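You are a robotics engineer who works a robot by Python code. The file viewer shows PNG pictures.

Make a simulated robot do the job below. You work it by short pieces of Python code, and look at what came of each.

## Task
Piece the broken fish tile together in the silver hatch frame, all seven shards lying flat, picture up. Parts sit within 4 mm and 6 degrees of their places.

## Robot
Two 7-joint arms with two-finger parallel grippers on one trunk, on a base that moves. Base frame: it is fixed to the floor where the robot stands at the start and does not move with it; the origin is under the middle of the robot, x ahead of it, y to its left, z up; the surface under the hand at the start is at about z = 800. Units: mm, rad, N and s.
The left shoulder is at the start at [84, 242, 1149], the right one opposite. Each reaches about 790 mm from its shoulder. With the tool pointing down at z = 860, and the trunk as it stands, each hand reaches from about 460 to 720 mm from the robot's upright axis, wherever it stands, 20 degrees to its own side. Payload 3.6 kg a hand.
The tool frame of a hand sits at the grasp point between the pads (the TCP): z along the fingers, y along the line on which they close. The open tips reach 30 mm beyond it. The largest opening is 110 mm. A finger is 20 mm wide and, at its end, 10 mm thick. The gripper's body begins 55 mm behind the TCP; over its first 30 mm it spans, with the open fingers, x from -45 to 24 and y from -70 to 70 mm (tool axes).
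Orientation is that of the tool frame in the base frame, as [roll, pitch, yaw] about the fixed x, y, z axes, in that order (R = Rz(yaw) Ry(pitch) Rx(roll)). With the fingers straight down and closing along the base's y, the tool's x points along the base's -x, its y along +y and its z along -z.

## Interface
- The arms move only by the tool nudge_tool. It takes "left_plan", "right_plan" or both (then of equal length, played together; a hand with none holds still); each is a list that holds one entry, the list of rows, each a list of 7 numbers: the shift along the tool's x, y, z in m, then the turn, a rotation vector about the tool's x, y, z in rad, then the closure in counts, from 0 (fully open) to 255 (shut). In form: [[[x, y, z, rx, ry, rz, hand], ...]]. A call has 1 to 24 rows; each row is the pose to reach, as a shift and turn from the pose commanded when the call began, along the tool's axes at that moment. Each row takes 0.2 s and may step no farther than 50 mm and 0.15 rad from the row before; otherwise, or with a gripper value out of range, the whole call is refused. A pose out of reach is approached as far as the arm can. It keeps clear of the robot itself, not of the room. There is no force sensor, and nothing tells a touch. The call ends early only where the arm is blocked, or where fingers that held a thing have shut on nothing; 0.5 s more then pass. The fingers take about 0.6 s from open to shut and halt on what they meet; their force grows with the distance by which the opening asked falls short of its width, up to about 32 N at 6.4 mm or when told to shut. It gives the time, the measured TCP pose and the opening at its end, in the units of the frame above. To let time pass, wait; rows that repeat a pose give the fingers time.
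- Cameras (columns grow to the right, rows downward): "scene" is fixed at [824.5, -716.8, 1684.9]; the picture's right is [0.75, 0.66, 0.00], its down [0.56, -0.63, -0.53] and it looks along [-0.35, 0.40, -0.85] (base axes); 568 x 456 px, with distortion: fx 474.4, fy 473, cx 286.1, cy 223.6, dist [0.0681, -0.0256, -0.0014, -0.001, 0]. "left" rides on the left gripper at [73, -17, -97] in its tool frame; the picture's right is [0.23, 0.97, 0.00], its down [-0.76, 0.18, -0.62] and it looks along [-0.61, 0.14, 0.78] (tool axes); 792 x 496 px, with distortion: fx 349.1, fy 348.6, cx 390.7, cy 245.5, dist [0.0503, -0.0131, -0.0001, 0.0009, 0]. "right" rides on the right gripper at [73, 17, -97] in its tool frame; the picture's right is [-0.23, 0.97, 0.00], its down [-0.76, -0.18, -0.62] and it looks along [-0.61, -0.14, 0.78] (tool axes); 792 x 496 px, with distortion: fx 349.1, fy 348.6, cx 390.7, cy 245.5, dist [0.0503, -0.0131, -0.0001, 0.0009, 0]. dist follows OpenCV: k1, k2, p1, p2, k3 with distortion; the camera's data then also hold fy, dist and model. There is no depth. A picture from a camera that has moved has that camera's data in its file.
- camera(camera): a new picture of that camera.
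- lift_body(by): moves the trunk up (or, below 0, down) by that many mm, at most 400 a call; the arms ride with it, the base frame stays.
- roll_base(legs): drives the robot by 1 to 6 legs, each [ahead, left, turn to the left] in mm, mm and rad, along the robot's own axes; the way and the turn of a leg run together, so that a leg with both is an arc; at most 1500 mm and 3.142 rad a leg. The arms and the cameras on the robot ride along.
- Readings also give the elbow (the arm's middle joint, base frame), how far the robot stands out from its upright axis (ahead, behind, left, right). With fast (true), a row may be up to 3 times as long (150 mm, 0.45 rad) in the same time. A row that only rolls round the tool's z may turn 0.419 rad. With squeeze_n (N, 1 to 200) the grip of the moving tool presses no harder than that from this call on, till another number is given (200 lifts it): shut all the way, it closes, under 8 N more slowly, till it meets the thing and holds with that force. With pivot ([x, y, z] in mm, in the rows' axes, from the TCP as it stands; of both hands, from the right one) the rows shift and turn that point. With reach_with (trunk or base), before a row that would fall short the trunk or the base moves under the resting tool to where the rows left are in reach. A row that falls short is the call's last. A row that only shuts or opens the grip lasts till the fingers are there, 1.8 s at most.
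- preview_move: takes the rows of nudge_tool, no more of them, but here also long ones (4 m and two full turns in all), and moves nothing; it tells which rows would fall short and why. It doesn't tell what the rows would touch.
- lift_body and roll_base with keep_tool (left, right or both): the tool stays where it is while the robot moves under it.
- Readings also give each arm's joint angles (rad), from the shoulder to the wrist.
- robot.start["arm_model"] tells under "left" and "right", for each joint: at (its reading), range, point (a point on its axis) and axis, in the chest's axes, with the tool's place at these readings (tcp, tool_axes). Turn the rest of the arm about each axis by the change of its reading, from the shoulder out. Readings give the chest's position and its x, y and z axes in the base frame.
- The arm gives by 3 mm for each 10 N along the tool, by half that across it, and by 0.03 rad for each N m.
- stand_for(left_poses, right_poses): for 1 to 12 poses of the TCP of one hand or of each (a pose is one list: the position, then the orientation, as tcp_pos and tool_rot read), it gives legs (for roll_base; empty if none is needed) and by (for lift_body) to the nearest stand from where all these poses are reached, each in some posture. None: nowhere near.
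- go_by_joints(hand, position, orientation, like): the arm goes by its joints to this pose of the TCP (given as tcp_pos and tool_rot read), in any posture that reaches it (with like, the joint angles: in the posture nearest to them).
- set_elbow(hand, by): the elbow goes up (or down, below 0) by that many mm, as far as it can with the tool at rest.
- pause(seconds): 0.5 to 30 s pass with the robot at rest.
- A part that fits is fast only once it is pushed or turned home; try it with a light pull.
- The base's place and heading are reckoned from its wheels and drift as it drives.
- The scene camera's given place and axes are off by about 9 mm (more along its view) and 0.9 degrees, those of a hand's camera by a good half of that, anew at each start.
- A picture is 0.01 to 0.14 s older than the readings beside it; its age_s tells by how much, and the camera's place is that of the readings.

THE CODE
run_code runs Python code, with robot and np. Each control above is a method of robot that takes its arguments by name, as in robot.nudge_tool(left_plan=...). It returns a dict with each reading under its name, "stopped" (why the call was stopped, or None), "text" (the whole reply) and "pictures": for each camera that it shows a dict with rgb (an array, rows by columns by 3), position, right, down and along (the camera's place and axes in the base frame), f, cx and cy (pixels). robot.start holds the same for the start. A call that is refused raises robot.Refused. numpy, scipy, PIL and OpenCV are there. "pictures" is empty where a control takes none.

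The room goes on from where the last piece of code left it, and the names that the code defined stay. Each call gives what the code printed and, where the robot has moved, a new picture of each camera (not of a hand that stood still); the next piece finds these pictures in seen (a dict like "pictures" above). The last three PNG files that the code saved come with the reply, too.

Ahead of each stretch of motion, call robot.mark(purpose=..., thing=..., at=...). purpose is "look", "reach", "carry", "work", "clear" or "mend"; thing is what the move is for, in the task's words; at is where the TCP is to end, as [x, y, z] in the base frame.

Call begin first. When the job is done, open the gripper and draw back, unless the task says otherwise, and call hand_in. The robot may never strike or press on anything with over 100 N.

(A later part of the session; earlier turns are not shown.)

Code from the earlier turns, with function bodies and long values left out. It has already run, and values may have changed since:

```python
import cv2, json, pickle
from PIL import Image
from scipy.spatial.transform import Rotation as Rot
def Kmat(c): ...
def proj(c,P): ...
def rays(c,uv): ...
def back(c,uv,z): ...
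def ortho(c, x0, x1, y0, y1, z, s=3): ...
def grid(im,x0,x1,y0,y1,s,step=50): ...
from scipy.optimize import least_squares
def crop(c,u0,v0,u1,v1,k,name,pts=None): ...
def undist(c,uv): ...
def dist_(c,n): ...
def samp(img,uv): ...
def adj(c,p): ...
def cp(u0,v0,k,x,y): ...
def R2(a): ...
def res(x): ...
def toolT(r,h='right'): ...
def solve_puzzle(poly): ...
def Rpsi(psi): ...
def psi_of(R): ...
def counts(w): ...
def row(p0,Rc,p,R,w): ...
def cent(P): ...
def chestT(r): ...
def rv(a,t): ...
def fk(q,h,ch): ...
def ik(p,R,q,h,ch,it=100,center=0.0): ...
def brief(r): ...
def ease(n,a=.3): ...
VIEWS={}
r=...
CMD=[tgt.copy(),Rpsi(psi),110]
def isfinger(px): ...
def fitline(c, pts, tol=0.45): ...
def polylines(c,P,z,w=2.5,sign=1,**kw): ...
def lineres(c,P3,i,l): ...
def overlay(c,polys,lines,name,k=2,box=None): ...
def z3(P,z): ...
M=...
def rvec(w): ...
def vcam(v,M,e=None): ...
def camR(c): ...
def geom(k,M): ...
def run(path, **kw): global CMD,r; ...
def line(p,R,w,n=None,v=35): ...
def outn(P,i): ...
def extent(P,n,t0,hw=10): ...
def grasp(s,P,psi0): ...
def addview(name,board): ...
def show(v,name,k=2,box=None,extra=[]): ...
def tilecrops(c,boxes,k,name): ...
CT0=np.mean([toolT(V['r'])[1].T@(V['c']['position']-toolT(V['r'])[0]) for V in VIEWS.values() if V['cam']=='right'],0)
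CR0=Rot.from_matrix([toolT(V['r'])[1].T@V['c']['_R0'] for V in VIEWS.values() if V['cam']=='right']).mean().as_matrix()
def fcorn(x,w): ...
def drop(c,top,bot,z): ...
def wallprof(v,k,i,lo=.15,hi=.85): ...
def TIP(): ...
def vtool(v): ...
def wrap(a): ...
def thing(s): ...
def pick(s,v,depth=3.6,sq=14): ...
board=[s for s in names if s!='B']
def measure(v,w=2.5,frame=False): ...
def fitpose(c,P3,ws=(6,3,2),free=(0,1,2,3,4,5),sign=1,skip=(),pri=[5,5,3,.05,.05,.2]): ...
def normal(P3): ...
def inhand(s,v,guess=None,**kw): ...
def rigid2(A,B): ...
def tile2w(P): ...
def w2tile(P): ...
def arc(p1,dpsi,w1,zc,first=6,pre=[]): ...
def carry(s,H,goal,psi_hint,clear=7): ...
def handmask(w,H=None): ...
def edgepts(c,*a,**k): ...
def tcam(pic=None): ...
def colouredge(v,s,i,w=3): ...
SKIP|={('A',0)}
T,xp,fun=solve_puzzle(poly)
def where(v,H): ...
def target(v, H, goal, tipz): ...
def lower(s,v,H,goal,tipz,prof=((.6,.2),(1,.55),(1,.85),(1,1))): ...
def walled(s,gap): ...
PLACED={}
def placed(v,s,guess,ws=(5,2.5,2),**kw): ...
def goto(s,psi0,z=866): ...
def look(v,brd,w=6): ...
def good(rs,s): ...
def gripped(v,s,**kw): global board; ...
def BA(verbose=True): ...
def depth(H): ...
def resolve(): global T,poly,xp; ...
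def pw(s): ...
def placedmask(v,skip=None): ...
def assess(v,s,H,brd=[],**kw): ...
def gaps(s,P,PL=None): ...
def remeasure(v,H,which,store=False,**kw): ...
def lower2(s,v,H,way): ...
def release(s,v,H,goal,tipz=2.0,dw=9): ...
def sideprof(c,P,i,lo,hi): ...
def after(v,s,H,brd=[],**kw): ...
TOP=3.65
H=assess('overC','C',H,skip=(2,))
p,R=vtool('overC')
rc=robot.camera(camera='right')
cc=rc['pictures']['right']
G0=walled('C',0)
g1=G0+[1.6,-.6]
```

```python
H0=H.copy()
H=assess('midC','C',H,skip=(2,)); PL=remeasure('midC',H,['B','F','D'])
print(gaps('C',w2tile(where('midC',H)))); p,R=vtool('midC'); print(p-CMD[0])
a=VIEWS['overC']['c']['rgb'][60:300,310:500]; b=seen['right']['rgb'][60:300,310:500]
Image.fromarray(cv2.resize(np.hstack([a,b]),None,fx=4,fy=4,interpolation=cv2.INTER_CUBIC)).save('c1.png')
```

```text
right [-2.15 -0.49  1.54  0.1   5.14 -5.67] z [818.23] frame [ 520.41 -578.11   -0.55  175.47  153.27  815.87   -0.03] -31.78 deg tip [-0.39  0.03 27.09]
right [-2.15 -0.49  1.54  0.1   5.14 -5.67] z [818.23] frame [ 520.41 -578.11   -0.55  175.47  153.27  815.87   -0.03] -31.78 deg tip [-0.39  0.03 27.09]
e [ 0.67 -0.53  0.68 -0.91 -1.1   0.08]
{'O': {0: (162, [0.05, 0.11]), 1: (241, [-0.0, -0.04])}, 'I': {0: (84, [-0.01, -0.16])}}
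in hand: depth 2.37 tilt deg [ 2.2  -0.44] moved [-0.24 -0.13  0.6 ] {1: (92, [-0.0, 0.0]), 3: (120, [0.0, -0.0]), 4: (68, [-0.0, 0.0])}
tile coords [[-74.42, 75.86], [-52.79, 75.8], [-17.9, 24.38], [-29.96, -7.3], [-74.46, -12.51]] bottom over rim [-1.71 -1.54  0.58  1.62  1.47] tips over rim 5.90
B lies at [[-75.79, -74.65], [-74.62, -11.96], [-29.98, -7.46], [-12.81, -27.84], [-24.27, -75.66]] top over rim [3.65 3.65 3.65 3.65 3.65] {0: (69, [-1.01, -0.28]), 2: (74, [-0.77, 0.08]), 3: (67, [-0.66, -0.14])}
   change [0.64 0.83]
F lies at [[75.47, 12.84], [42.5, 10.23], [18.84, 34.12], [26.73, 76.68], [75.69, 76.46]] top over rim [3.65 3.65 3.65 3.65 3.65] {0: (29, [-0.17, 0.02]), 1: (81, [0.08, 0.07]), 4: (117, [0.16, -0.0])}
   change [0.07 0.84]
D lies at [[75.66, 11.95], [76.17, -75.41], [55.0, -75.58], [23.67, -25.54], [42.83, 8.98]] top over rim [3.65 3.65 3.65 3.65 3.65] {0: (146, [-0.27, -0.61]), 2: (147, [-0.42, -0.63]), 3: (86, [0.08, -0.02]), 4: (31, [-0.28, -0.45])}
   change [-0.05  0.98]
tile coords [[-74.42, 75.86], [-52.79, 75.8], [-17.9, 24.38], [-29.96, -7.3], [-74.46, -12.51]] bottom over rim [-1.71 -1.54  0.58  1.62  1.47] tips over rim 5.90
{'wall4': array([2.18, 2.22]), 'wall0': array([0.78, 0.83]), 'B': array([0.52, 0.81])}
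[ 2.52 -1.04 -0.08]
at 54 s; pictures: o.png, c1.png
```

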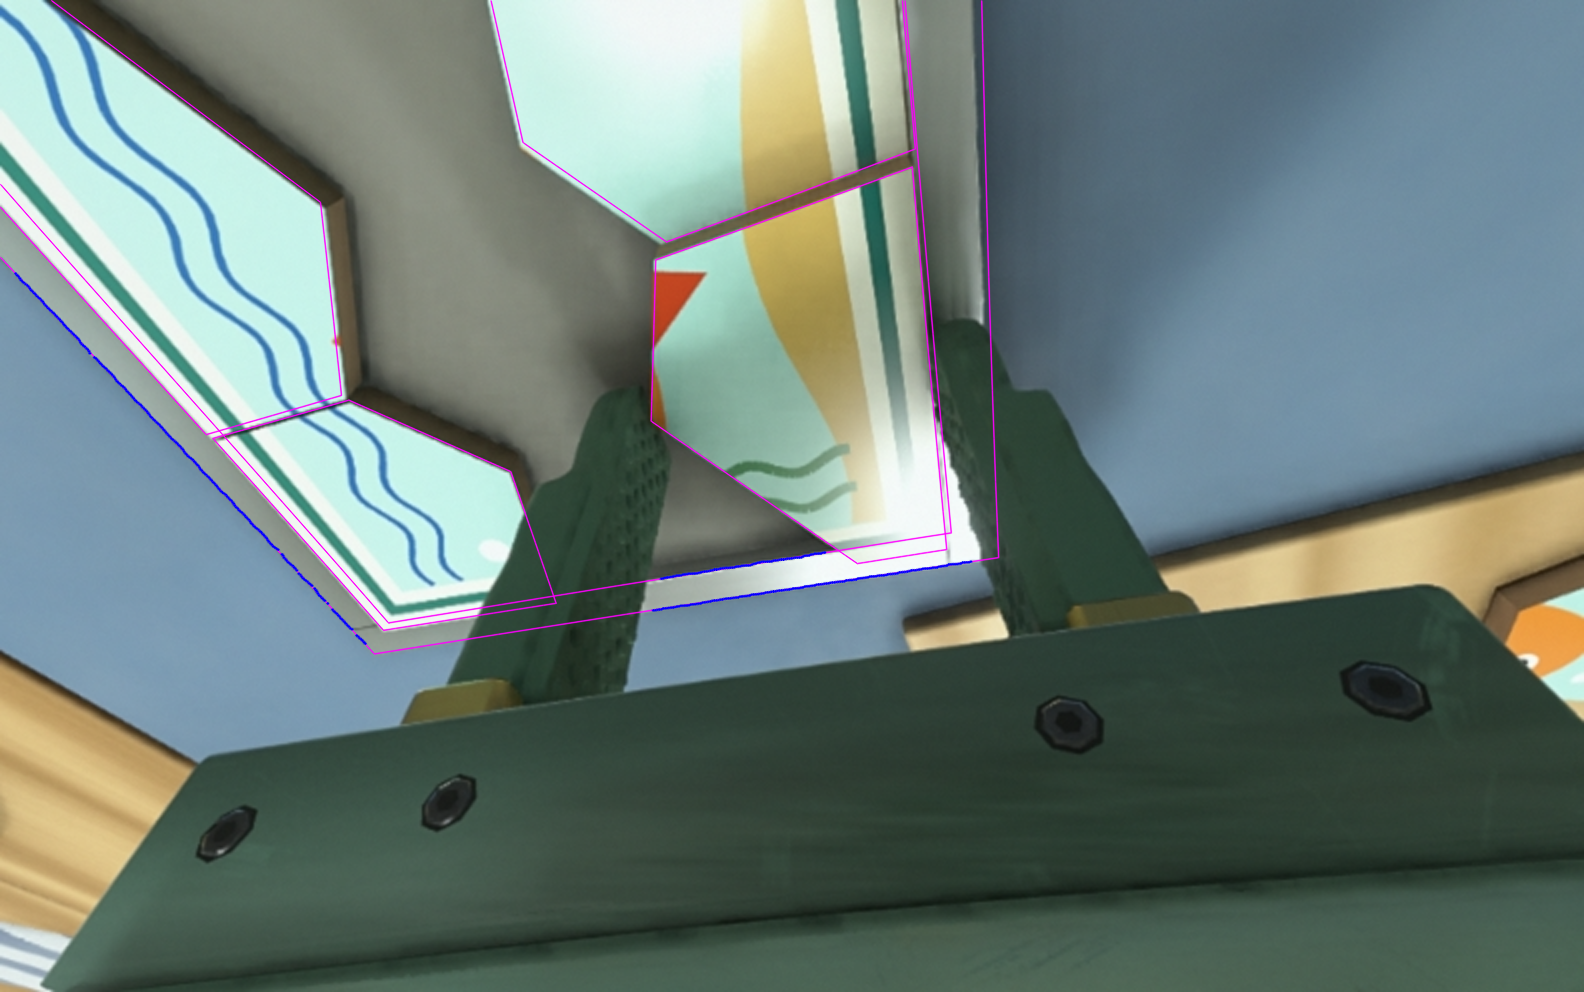

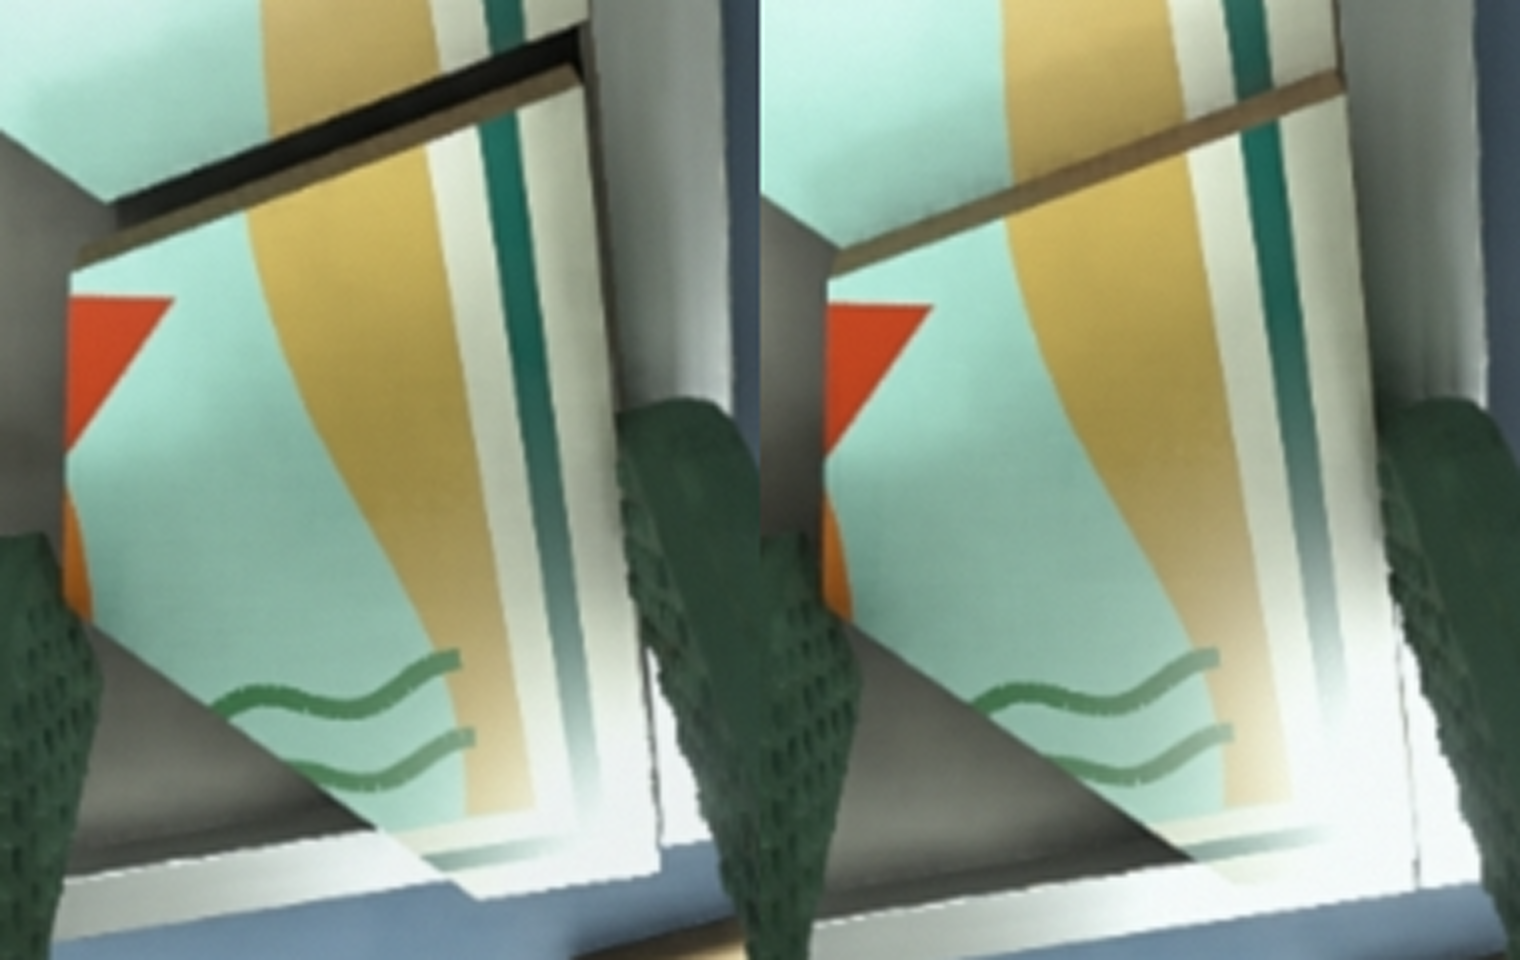

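```python
def refine(v,H,which=None,ws=(3,2,2)):
    V=VIEWS[v]; which=list(PLACED) if which is None else which; hm=handmask(V['r']['right_grip_width'],H)
    for w in ws:
        V['c']['_mask']=hm|placedmask(v); measure(v,w,True); items=[(geom(k,M),i,l,0,.1) for k in('I','O') for i,l in V['L'][k].items()]
        V['c']['_mask']=hm; c=vcam(v,M)
        for t in which:
            items+=[(pw(t),i,l,M['bias'][1],.15) for i,l in polylines(c,pw(t),0,w=w).items() if (t,i) not in SKIP]
        def rs(e):
            c=vcam(v,M,e); a=np.concatenate([(lineres(c,P,i,l)-b)/(.12+x+.5/np.sqrt(l[1])) for P,i,l,b,x in items])
            return np.r_[a*np.sqrt(2/(np.sqrt(1+a*a)+1)),e/[1.2,1.2,1.2,.002,.002,.003]]
        so=least_squares(rs,V['e'],x_scale='jac'); V['e']=so.x
    print('refined e',so.x*[1,1,1,1e3,1e3,1e3],'+-',np.sqrt(np.diag(np.linalg.inv(so.jac.T@so.jac)))[:3],'rms %.2f'%np.sqrt(np.mean(so.fun[:-6]**2)),len(items)); return items
def texpose(cref,Pref,c,P,free=(0,1,2,3,4,5),mask=None):
    # pose of a shard from its painted lines; Pref is its outline in the reference picture's frame
    n=normal(Pref); mu=Pref.mean(0); ex=(Pref[1]-Pref[0]); ex/=np.linalg.norm(ex)
    def basis(P):
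        ex=P[1]-P[0]; ex/=np.linalg.norm(ex); ey=P[2]-P[0]; ey-=ex*(ey@ex); ey/=np.linalg.norm(ey); return P.mean(0),np.array([ex,ey])
    mu,Bs=basis(Pref); Q=(Pref-mu)@Bs.T; k=3.; g=np.arange(-62,62,1/k); X,Y=np.meshgrid(g,g); XY=np.stack([X,Y],-1)
    m=np.zeros(X.shape,np.uint8); cv2.fillPoly(m,[((Q+62)*k).round().astype(np.int32)],1); m=cv2.erode(m,cv2.getStructuringElement(2,(11,11)))
    mu2,B2=basis(P)
    if mask is not None:
        uv=proj(c,mu2+XY@B2).astype(np.float32); m&=(cv2.remap(mask.astype(np.uint8),uv[...,0],uv[...,1],0,borderValue=1)==0)
    mf=m.astype(np.float32)
    def tex(c,mu,Bs,sg):
        uv=proj(c,mu+XY[m>0]@Bs); I=np.zeros(X.shape+(3,),np.float32); I[m>0]=samp(c['_f'],uv)
        f=lambda s:cv2.GaussianBlur(I,(0,0),s)/(cv2.GaussianBlur(mf,(0,0),s)[...,None]+1e-6)
        D=(f(sg)-f(sg*2.5))*mf[...,None]; N=np.sqrt(cv2.GaussianBlur((D*D).sum(-1),(0,0),10)/(cv2.GaussianBlur(mf,(0,0),10)+1e-6)+16); return (D/N[...,None])[m>0][::3].ravel()
    def full(y): x=np.zeros(6); x[list(free)]=y-100; return x*[1,1,1,.025,.025,.025]
    y=np.full(len(free),100.)
    for sg in(3,1.3):
        ref=tex(cref,mu,Bs,sg); so=least_squares(lambda y:tex(c,mu2+full(y)[:3],B2@rvec(full(y)[3:]).T,sg)-ref,y,diff_step=5e-4,loss='soft_l1',f_scale=.3,max_nfev=12); y=so.x
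    x=full(y); print('  texture fit: left %.2f of'%(np.std(so.fun)),'%.2f'%np.std(ref)); return (P-mu2)@rvec(x[3:]).T+mu2+x[:3]
REF={}
for s,kw in(('B',{}),('F',{}),('D',{}),('C',dict(skip=(2,)))): REF[s]=(tcam(VIEWS['grip'+s]['c']),inhand(s,'grip'+s,**kw)[0])
def handtex(s,v,H):
    H=texpose(*REF[s],tcam(VIEWS[v]['c']),H); print('  by texture: depth %.2f'%depth(H),'tilt',np.degrees(normal(H)[:2])); return H
for v,Hh in(('overC',H0),('midC',H)):
    Hh=handtex('C',v,Hh); it=refine(v,Hh); W=where(v,Hh); print(gaps('C',w2tile(W))); p,R=vtool(v); print(p-VIEWS[v]['cmd'][0],Rot.from_matrix(R@VIEWS[v]['cmd'][1].T).as_rotvec()*1e3)
H=Hh; overlay(vcam(v,M),[W]+[pw(t) for t in PLACED]+[geom('I',M),geom('O',M)],[x[2] for x in it],'o.png')
```

```text
in hand: depth 3.09 tilt deg [-0.18 -0.1 ] moved [ 0.08 -0.24 -0.14] {0: (135, [0.01, -0.03]), 1: (38, [0.03, 0.03]), 2: (62, [-0.08, 0.03]), 3: (130, [0.03, -0.01]), 4: (66, [0.01, -0.01])}
in hand: depth 2.90 tilt deg [ 0.02 -0.11] moved [-0.26  0.71 -0.44] {0: (14, [0.01, -0.06]), 1: (76, [0.03, -0.02]), 2: (112, [-0.1, 0.11]), 3: (58, [-0.06, 0.03]), 4: (138, [0.04, -0.02])}
in hand: depth 2.71 tilt deg [-0.12 -0.09] moved [-0.03 -0.17  0.07] {0: (150, [0.01, 0.01]), 1: (58, [-0.01, -0.01]), 2: (124, [0.02, -0.0]), 3: (67, [-0.04, 0.04]), 4: (54, [0.03, -0.04])}
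in hand: depth 2.71 tilt deg [-0.1  -0.35] moved [ 1.65 -0.69 -0.51] {0: (39, [0.01, -0.04]), 1: (109, [0.04, -0.01]), 3: (119, [-0.01, 0.01]), 4: (135, [-0.0, 0.01])}
  texture fit: left 0.14 of 0.44
  by texture: depth 2.79 tilt [-0.12 -0.98]
refined e [ 0.53  1.91  1.02 -1.23  1.23  1.29] +- [0.15 0.18 0.16] rms 0.83 16
tile coords [[-73.72, 76.89], [-52.09, 76.86], [-17.13, 25.45], [-29.13, -6.26], [-73.62, -11.54]] bottom over rim [7.06 7.36 7.64 7.34 6.7 ] tips over rim 12.46
{'wall4': array([3.01, 2.91]), 'wall0': array([-0.25, -0.22]), 'B': array([1.45, 1.67])}
[ 2.34 -0.41  1.07] [3.29 1.7  1.52]
  texture fit: left 0.18 of 0.44
  by texture: depth 2.74 tilt [ 2.36 -0.59]
refined e [-0.35 -0.76  2.17 -1.78  2.38 -1.92] +- [0.16 0.27 0.18] rms 0.90 13
tile coords [[-75.29, 74.66], [-53.66, 74.57], [-18.84, 23.12], [-30.94, -8.54], [-75.45, -13.7]] bottom over rim [-0.32 -0.15  2.24  3.46  3.33] tips over rim 7.17
{'wall4': array([1.19, 1.35]), 'wall0': array([1.98, 2.07]), 'B': array([-0.59, -0.25])}
[ 1.28 -1.46  1.18] [1.41 2.42 3.33]
at 54 s; pictures: o.png
```

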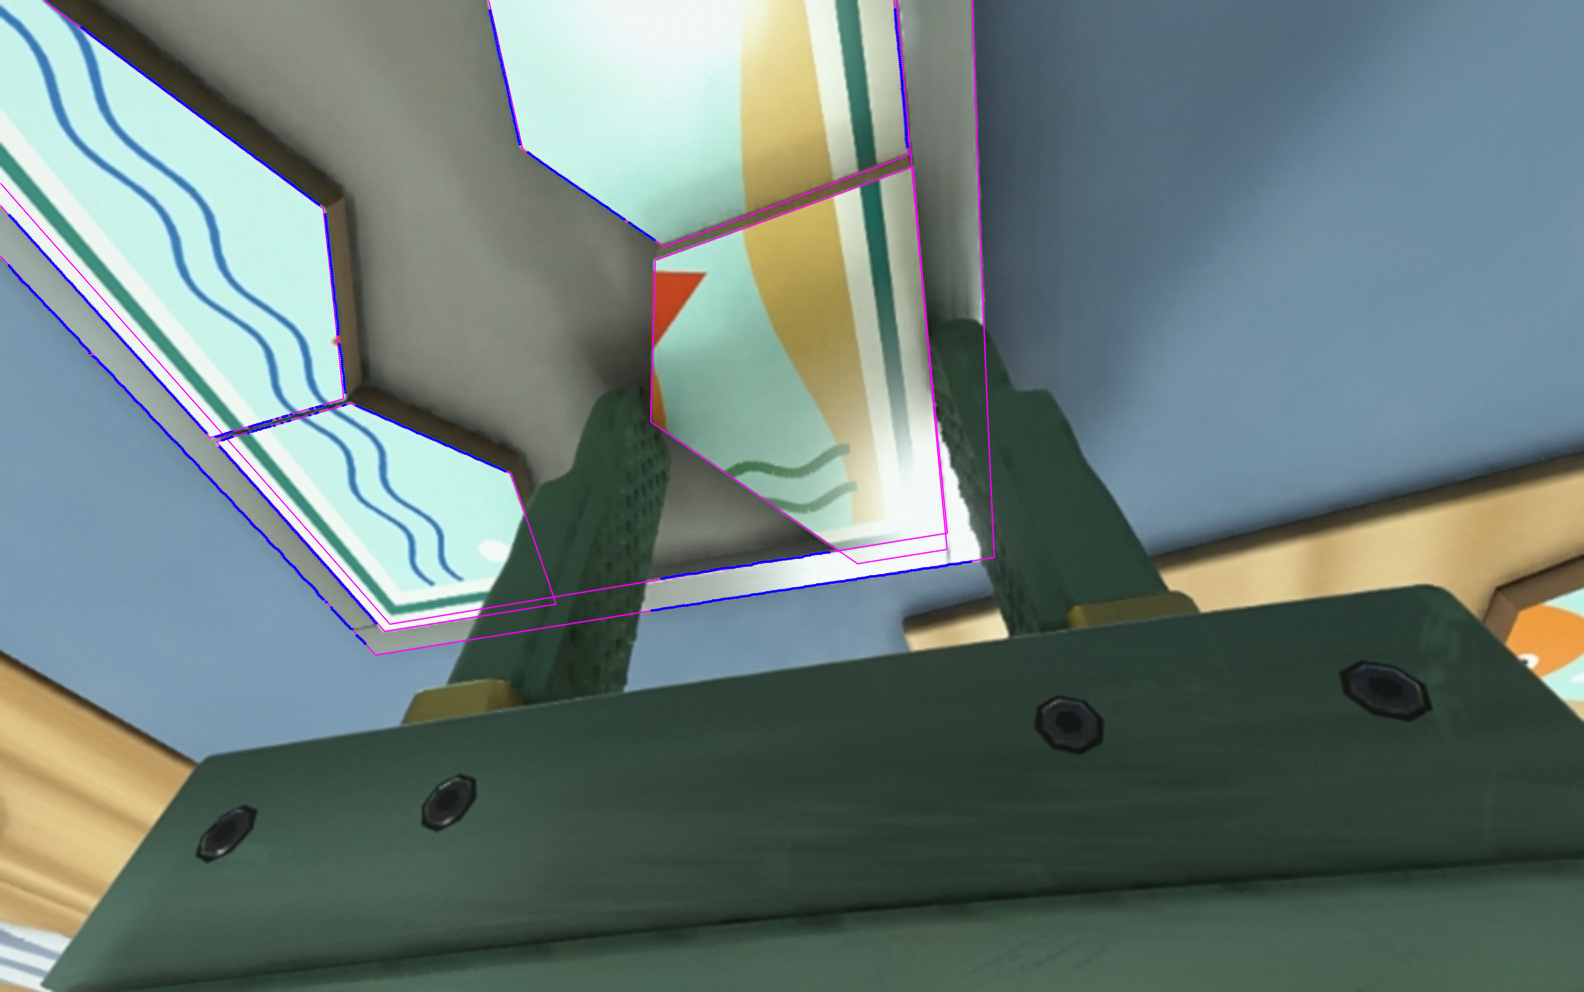

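```python
cur=w2tile(W)
lower2('C','midC',H,[(cur+[0,.7],6.5),(cur+[0,2.0],6.2),(cur+[0,2.0],5.4),(cur+[0,1.9],3.8),(cur+[-.3,1.9],2.7)])
```

```text
correction [ 0.37  0.6  -0.67] 0.00 deg
correction [ 1.05  1.7  -0.97] 0.00 deg
correction [ 1.05  1.7  -1.77] 0.00 deg
correction [ 1.    1.62 -3.37] -0.00 deg
correction [ 0.75  1.77 -4.47] -0.00 deg
t 54.7 stop None tcp [ 494.2 -528.8  845.1] psi 58.42 tilt [2.11 4.57] w 55.8 q [1.262, 1.241, -1.311, 1.634, 1.897, -1.641, -0.14] chest [86.9, -81.0, 1154.1] base [20.6, -83.7, -0.003]
  read-cmd [ 1.06 -0.43  0.63] [ 4.57 -2.12  3.93] []
at 55 s; pictures: scene, right
```

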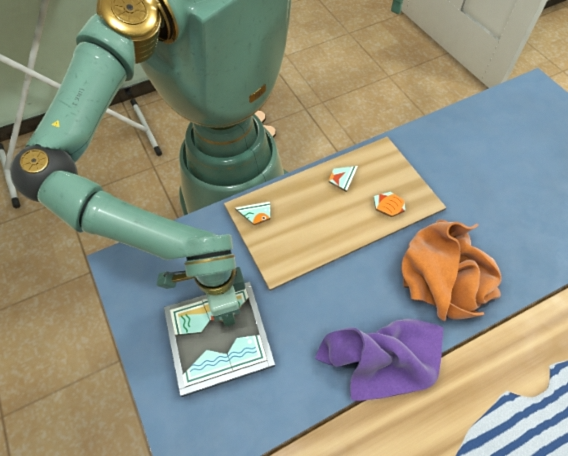

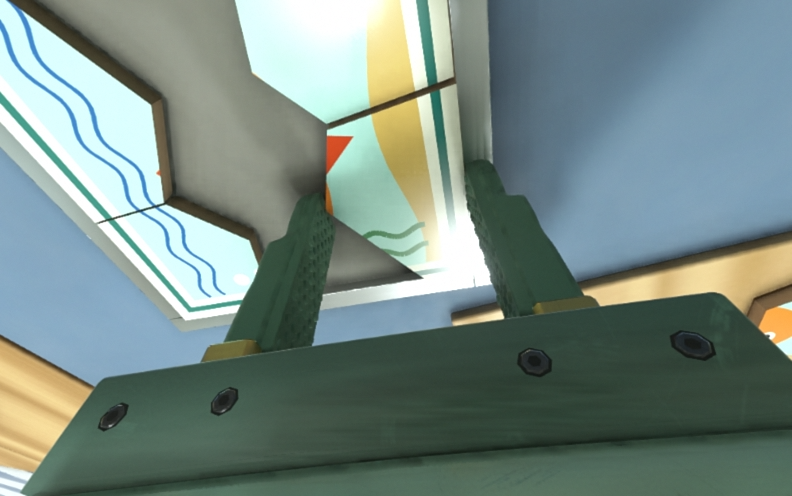

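```python
def assess(v,s,H):
    addview(v,[]); H=handtex(s,v,H); it=refine(v,H,ws=(5,3,2,2)); VIEWS[v]['L']={}
    W=where(v,H); print(gaps(s,w2tile(W))); p,R=vtool(v); print('true-cmd',p-VIEWS[v]['cmd'][0],Rot.from_matrix(R@VIEWS[v]['cmd'][1].T).as_rotvec()*1e3)
    overlay(vcam(v,M),[W]+[pw(t) for t in PLACED]+[geom('I',M),geom('O',M)],[x[2] for x in it],'o.png'); return H
VIEWS['midC']['L']={}
H=assess('inC','C',H)
```

```text
texture fit: left 0.21 of 0.44
  by texture: depth 2.76 tilt [ 2.44 -0.75]
refined e [-0.45 -0.35  0.03 -0.57  2.84 -1.98] +- [0.15 0.26 0.17] rms 0.95 14
tile coords [[-76.03, 75.99], [-54.4, 75.92], [-19.56, 24.48], [-31.64, -7.18], [-76.14, -12.37]] bottom over rim [-4.85 -4.61 -2.13 -0.97 -1.25] tips over rim 2.68
{'wall4': array([0.5, 0.6]), 'wall0': array([0.65, 0.72]), 'B': array([0.84, 1.16])}
true-cmd [ 0.65 -1.75  1.16] [2.8  1.01 3.85]
at 55 s; pictures: o.png
```

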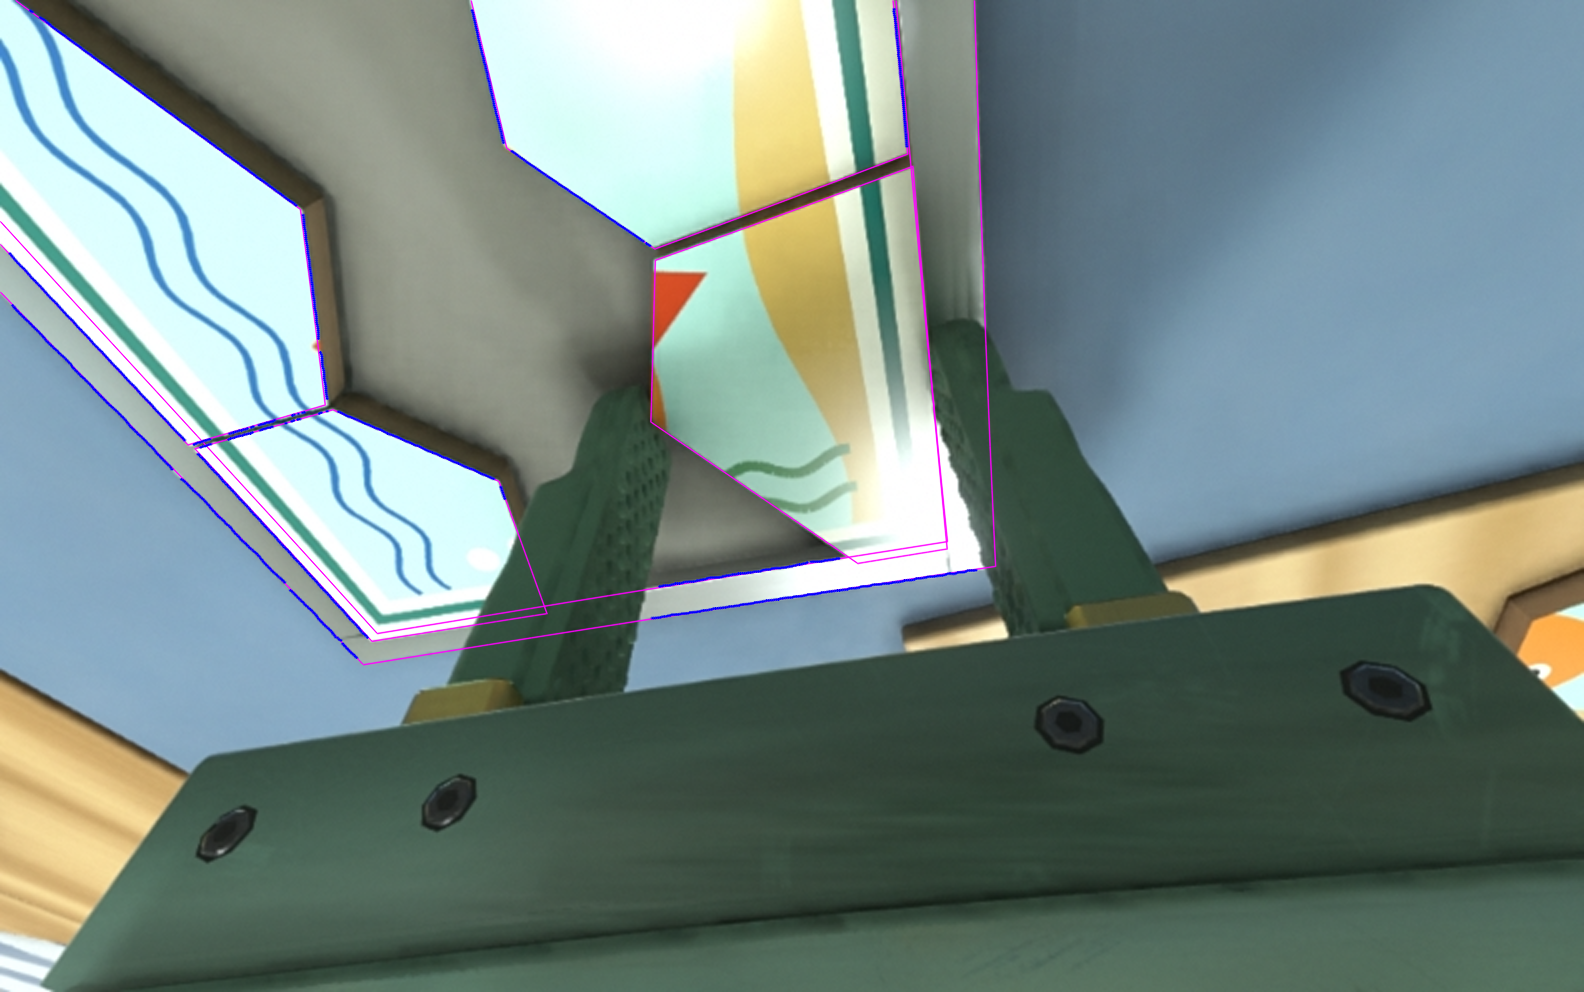

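```python
release('C','inC',H,walled('C',.45),tipz=2.3)
```

```text
correction [ 0.04  0.23 -0.38] 0.07 deg
t 55.4 stop None tcp [ 495.3 -530.3  844.7] psi 58.36 tilt [-6.66  1.76] w 64.7 q [1.264, 1.232, -1.314, 1.623, 1.902, -1.653, -0.138] chest [86.6, -80.9, 1154.1] base [20.6, -83.7, -0.003]
  read-cmd [ 2.13 -2.16  0.61] [1.76 6.66 2.35] []
at 55 s; pictures: scene, right
```

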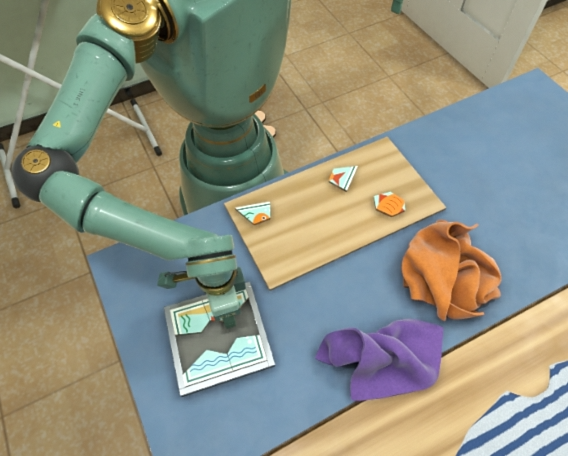

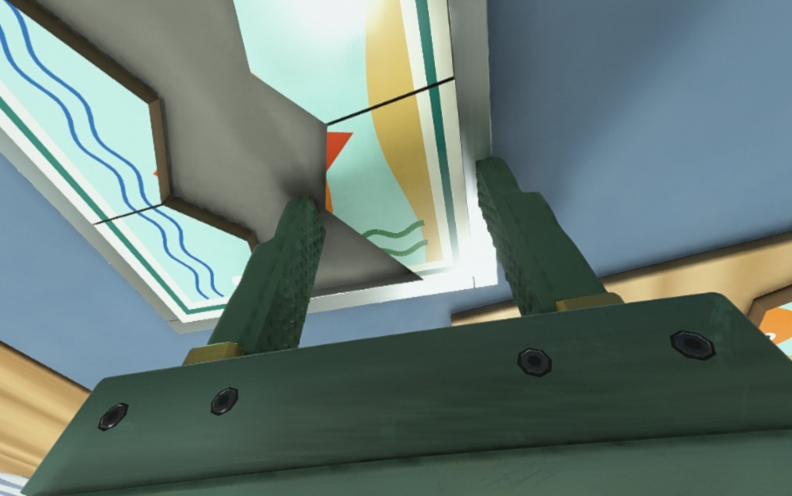

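```python
def after(v,s,H):
    addview(v,[]); V=VIEWS[v]
    def guess():
        p,R=vtool(v); W=H@R.T+p; an,t=rigid2(T[s],W[:,:2]); W=z3(T[s]@R2(an).T+t,M['fr'][5]+TOP); return W,(W-p)@R
    it=refine(v,guess()[1],ws=(5,3,2,2)); V['L']={}; hm=V['c']['_mask']=handmask(r['right_grip_width']); c=vcam(v,M)
    p,R=vtool(v); print('tips over rim',(p+R@TIP())[2]-M['fr'][5])
    W6=texpose(*REF[s],c,guess()[0],mask=hm); print('top over rim',W6[:,2]-M['fr'][5])
    W=texpose(*REF[s],c,guess()[0],free=(0,1,5),mask=hm); PLACED[s]=w2tile(W); print(PLACED[s].round(2).tolist(),gaps(s,PLACED[s]))
    overlay(c,[pw(t) for t in PLACED]+[geom('I',M)],[],'o.png',2)
    return np.abs(W6[:,2]-M['fr'][5]-TOP).max()<1.3
print(after('relC','C',H))
c=vcam('relC',M); hm=handmask(r['right_grip_width'])
for t in 'BFD':
    W=texpose(*REF[t],c,pw(t),free=(0,1,5),mask=hm); print(t,(w2tile(W)-PLACED[t]).round(2).tolist())
def best(s,wallw=1,wallgap=None):
    P=T[s]; mu=P.mean(0); f=lambda x:(P-mu)@R2(x[2]).T+mu+x[:2]
    def rs(x):
        g=gaps(s,f(x)); return np.concatenate([(v-wallgap)*10 if (k.startswith('wall') and wallgap is not None) else v-x[3] for k,v in g.items()])
    return f(least_squares(rs,np.zeros(4)).x)
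for s in 'EGA': print(s,gaps(s,best(s)))
```

```text
refined e [ 0.57  0.53  0.67 -0.59  2.51 -1.02] +- [0.15 0.21 0.16] rms 0.93 14
tips over rim 1.918077917749315
  texture fit: left 0.14 of 0.44
top over rim [3.2  3.46 4.03 3.99 3.48]
  texture fit: left 0.14 of 0.44
[[-76.1, 75.92], [-54.46, 75.84], [-19.61, 24.35], [-31.7, -7.34], [-76.2, -12.51]] {'wall4': array([0.44, 0.54]), 'wall0': array([0.72, 0.8 ]), 'B': array([0.69, 1.02])}
True
  texture fit: left 0.17 of 0.33
B [[-0.29, 0.36], [0.26, 0.36], [0.3, -0.03], [0.13, -0.18], [-0.29, -0.09]]
  texture fit: left 0.12 of 0.47
F [[0.23, -0.0], [0.23, -0.06], [0.19, -0.09], [0.13, -0.08], [0.13, -0.0]]
  texture fit: left 0.10 of 0.47
D [[-0.28, 0.16], [-0.06, 0.16], [-0.06, 0.11], [-0.19, 0.03], [-0.27, 0.08]]
E {'wall0': array([0.53, 0.44]), 'D': array([0.48, 0.49]), 'B': array([0.42, 0.55])}
G {'wall3': array([0.64, 0.76]), 'C': array([0.67, 0.73]), 'F': array([0.86, 0.55])}
A {'C': array([0.96, 0.75]), 'F': array([0.67, 0.62]), 'D': array([0.71, 0.97]), 'B': array([0.5 , 0.75])}
at 55 s; pictures: o.png
```

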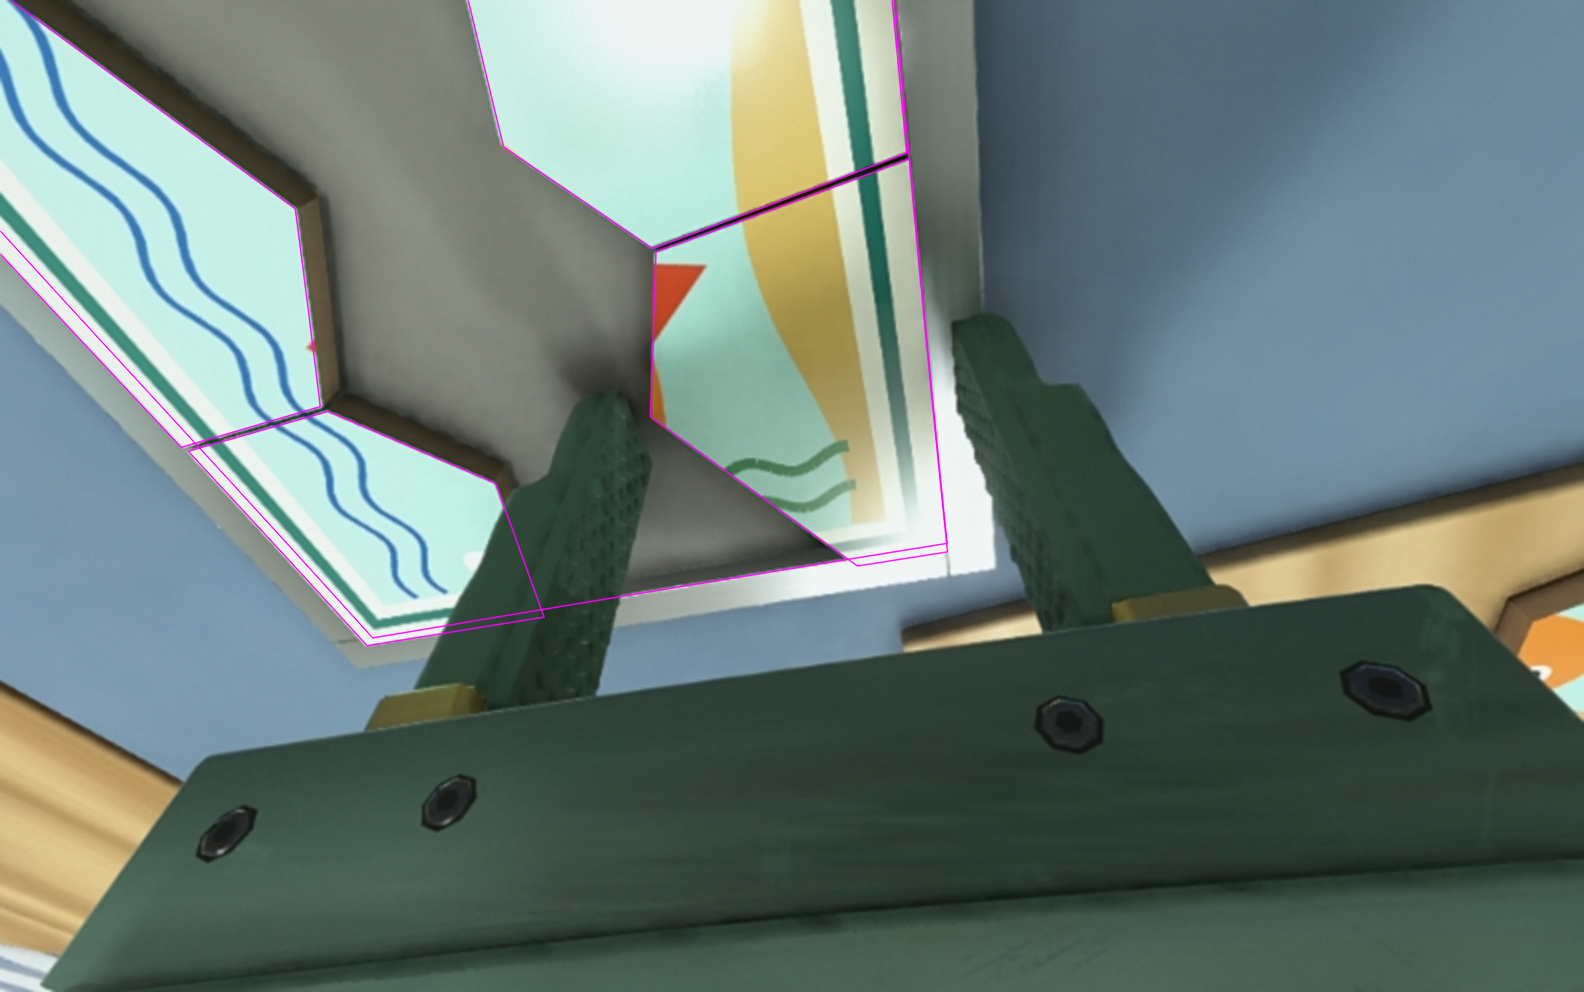

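```python
for v,V in VIEWS.items():
    if 'cmd' not in V: continue
    p,R=vtool(v); cm=V['cmd']; pr,Rr=toolT(V['r']); pf,Rf,_,_=fk(V['r']['right_joint angles'],'right',chestT(V['r']))
    c=V['c']; Rp=c['_R0']@CR0.T; pp=c['position']-Rp@CT0
    print('%-6s'%v,'tip true-cmd',(p+R@TIP())-(cm[0]+cm[1]@TIP()),'rot',(Rot.from_matrix(R@cm[1].T).as_rotvec()*1e3).round(1),'read',pr-cm[0],'picread',pp-cm[0],'age',c['age_s'])
print(r['text'])
```

```text
hovB   tip true-cmd [ 0.04  0.08 -0.33] rot [ 0.5  1.6 -3.6] read [ 0.38 -0.33  0.6 ] picread [ 0.08 -0.38  0.37] age 0.097
gripB  tip true-cmd [-0.48 -0.21 -0.28] rot [-0.3  6.3  0.6] read [ 1.49 -0.02 -0.81] picread [-0.72 -1.37  0.74] age 0.095
overB  tip true-cmd [1.39 0.09 1.12] rot [-6.1 -2.2 -1.2] read [ 0.02 -0.79  1.05] picread [ 1.38 -0.12  0.4 ] age 0.092
inB    tip true-cmd [ 1.14 -0.52  1.51] rot [-3.5  5.5 -4.9] read [-1.28  0.24  0.86] picread [ 1.67 -0.94  1.99] age 0.091
relB   tip true-cmd [ 1.12 -0.36  2.43] rot [-5.7  2.  -0. ] read [-0.02  0.36  2.81] picread [ 0.84 -0.33  2.43] age 0.107
hovF   tip true-cmd [-0.2   0.29  0.42] rot [-1.9 -1.6  3.7] read [-0.34  1.1  -0.5 ] picread [-0.04  0.86  1.03] age 0.105
gripF  tip true-cmd [ 0.07 -0.95  0.51] rot [-1.1  4.7  3. ] read [-0.5  -1.68  1.44] picread [ 0.42 -0.52  1.26] age 0.087
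overF  tip true-cmd [ 0.07 -0.62 -0.18] rot [-0.8 -5.2  1.3] read [ 0.22 -0.48 -0.41] picread [-0.73 -0.05 -2.11] age 0.1
inF    tip true-cmd [ 0.17 -0.17  0.66] rot [-0.  -4.2  4.4] read [-0.74 -1.45  0.64] picread [-0.01  0.58  0.78] age 0.099
relF   tip true-cmd [-0.66  0.06  2.35] rot [ 2.7 -1.   0.6] read [-1.23 -1.18  2.37] picread [-0.38 -0.6   2.37] age 0.115
hovD   tip true-cmd [-0.49 -0.56  0.2 ] rot [ 1.3  2.2 -0.9] read [ 0.96 -0.44 -0.9 ] picread [-0.47  0.53  0.36] age 0.112
gripD  tip true-cmd [-0.38 -0.78 -0.19] rot [ 0.7  2.  -0. ] read [ 0.73 -0.24 -0.82] picread [-0.22  0.21  0.9 ] age 0.111
overD  tip true-cmd [ 0.53 -0.28  0.57] rot [ 3.7  1.4 -1.1] read [ 0.52  0.27 -0.13] picread [ 0.61 -0.02  0.3 ] age 0.108
inD    tip true-cmd [ 0.3  -1.26  0.24] rot [ 3.4  2.  -3.2] read [ 0.04 -0.83 -0.44] picread [ 0.68 -1.45 -0.06] age 0.107
relD   tip true-cmd [-0.04 -1.22  0.23] rot [ 2.5  2.2 -4.3] read [-0.29 -0.66 -0.24] picread [ 0.29 -1.19  0.15] age 0.106
hovC   tip true-cmd [-1.02 -1.69  0.49] rot [ 3.2  1.1 -3.6] read [-1.19 -1.39  0.3 ] picread [-0.38 -1.42  0.5 ] age 0.088
gripC  tip true-cmd [-0.58 -2.63  0.77] rot [-1.5  0.7  2.1] read [-1.1  -0.22  0.73] picread [-1.02 -2.51  0.9 ] age 0.103
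overC  tip true-cmd [ 2.3  -0.32  1.07] rot [3.3 1.7 1.5] read [ 4.22 -0.35  0.86] picread [ 2.   -2.27  0.17] age 0.102
midC   tip true-cmd [ 1.21 -1.42  1.18] rot [1.4 2.4 3.3] read [2.31 0.54 0.27] picread [ 1.75 -0.43 -0.77] age 0.118
inC    tip true-cmd [ 0.62 -1.68  1.16] rot [2.8 1.  3.9] read [ 1.06 -0.43  0.63] picread [ 1.26 -1.25  1.3 ] age 0.1
relC   tip true-cmd [ 0.59 -1.53  0.78] rot [1.  8.9 3.8] read [ 2.13 -2.16  0.61] picread [ 0.44 -1.98  0.27] age 0.1
clock: 55.4
left_tcp_pos: [381.3, 219.0, 1075.2]
left_tool_rot: [-3.139, 0.0, -3.141]
left_grip_width: 110.1
left_joint angles: [2.302, 1.264, -1.742, 2.281, 2.674, -2.147, 1.777]
left_elbow: [209.9, 449.1, 1210.6]
right_tcp_pos: [495.3, -530.3, 844.7]
right_tool_rot: [3.135, -0.002, -2.123]
right_grip_width: 64.7
right_joint angles: [1.264, 1.232, -1.314, 1.623, 1.902, -1.653, -0.138]
right_elbow: [220.5, -611.1, 1097.4]
right joints allow a turn about the tool's z of: [3.142, -2.793]
trunk travel left (down, up): [-266.0, 497.0]
robot x, y, heading: [20.6, -83.7, -0.003]
stands out: [534.0, 294.0, 597.0, 591.0]
chest position: [86.6, -80.9, 1154.1]
chest axes: [[0.9838, 0.0, -0.1794], [-0.0001, 1.0, -0.0001], [0.1794, 0.0001, 0.9838]]
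at 55 s; pictures: none, as the robot has not moved
```

```python
goto('E',107)
```

```text
wedge 3.3 deg, overlap -19.330194287112818 17.03637293857875 wide side 1.0
[ 473.97 -124.89] [108.97  50.74] 49.62806377158762
every row is in reach
t 58.9 stop None tcp [ 473.4 -125.3  867. ] psi 109.13 tilt [-0.89  0.75] w 64.8 q [1.438, 0.351, -1.491, 1.752, 1.909, -1.944, 0.115] chest [86.9, -81.0, 1154.2] base [20.6, -83.7, -0.003]
  read-cmd [-0.73 -0.05  1.  ] [0.75 0.89 2.71] []
at 59 s; pictures: scene, right
```

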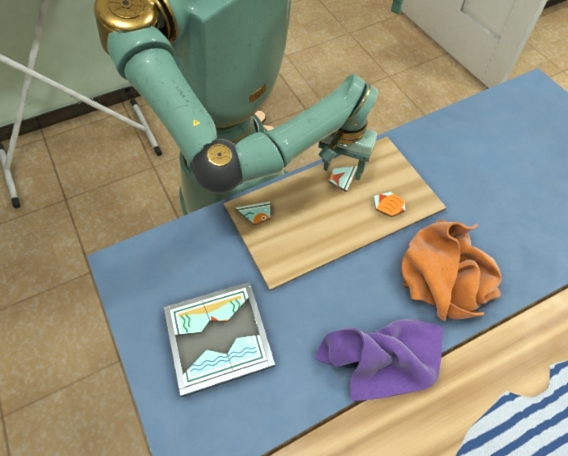

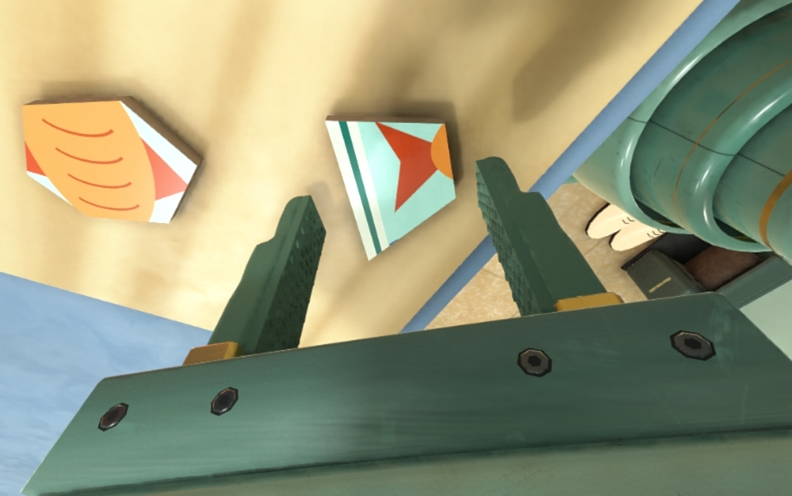

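```python
rs=look('hovE',board)
if good(rs,'E'): pick('E','hovE',depth=2.6)
```

```text
right [-2.13 -0.57  1.53  0.02  5.45 -5.55] z [818.22] frame [ 520.44 -578.13   -0.55  175.5   153.3   815.87   -0.03] -31.78 deg tip [-0.35  0.11 27.12]
right [-2.13 -0.57  1.54  0.02  5.45 -5.54] z [818.22] frame [ 520.44 -578.13   -0.55  175.5   153.3   815.86   -0.03] -31.78 deg tip [-0.35  0.11 27.12]
e [ 0.01 -0.51 -0.67 -1.14  1.47 -0.5 ]
{'A': {1: (93, [0.02, -0.01]), 2: (94, [0.06, -0.04]), 3: (58, [0.06, 0.01]), 4: (22, [-0.02, 0.05]), 5: (57, [0.09, -0.01])}, 'E': {0: (140, [0.03, -0.0]), 1: (104, [0.04, -0.05]), 2: (68, [0.03, 0.0]), 3: (87, [-0.04, -0.02])}, 'G': {}}
  wedge 2.9 deg, overlap -19.31641741146899 16.92856950021701 wide side 1.0
shift [ -1.27   0.93 -24.25] -0.2166326111420066 width 49.63082353080051
t 61.3 stop None tcp [ 474.8 -124.1  842.2] psi 108.72 tilt [-2.15  1.38] w 48.7 q [1.386, 0.344, -1.499, 1.724, 1.84, -1.908, 0.087] chest [86.9, -80.8, 1154.2] base [20.6, -83.7, -0.003]
  read-cmd [1.94 0.22 0.45] [ 1.38  2.15 -0.51] []
at 61 s; pictures: scene, right, hov.png
```

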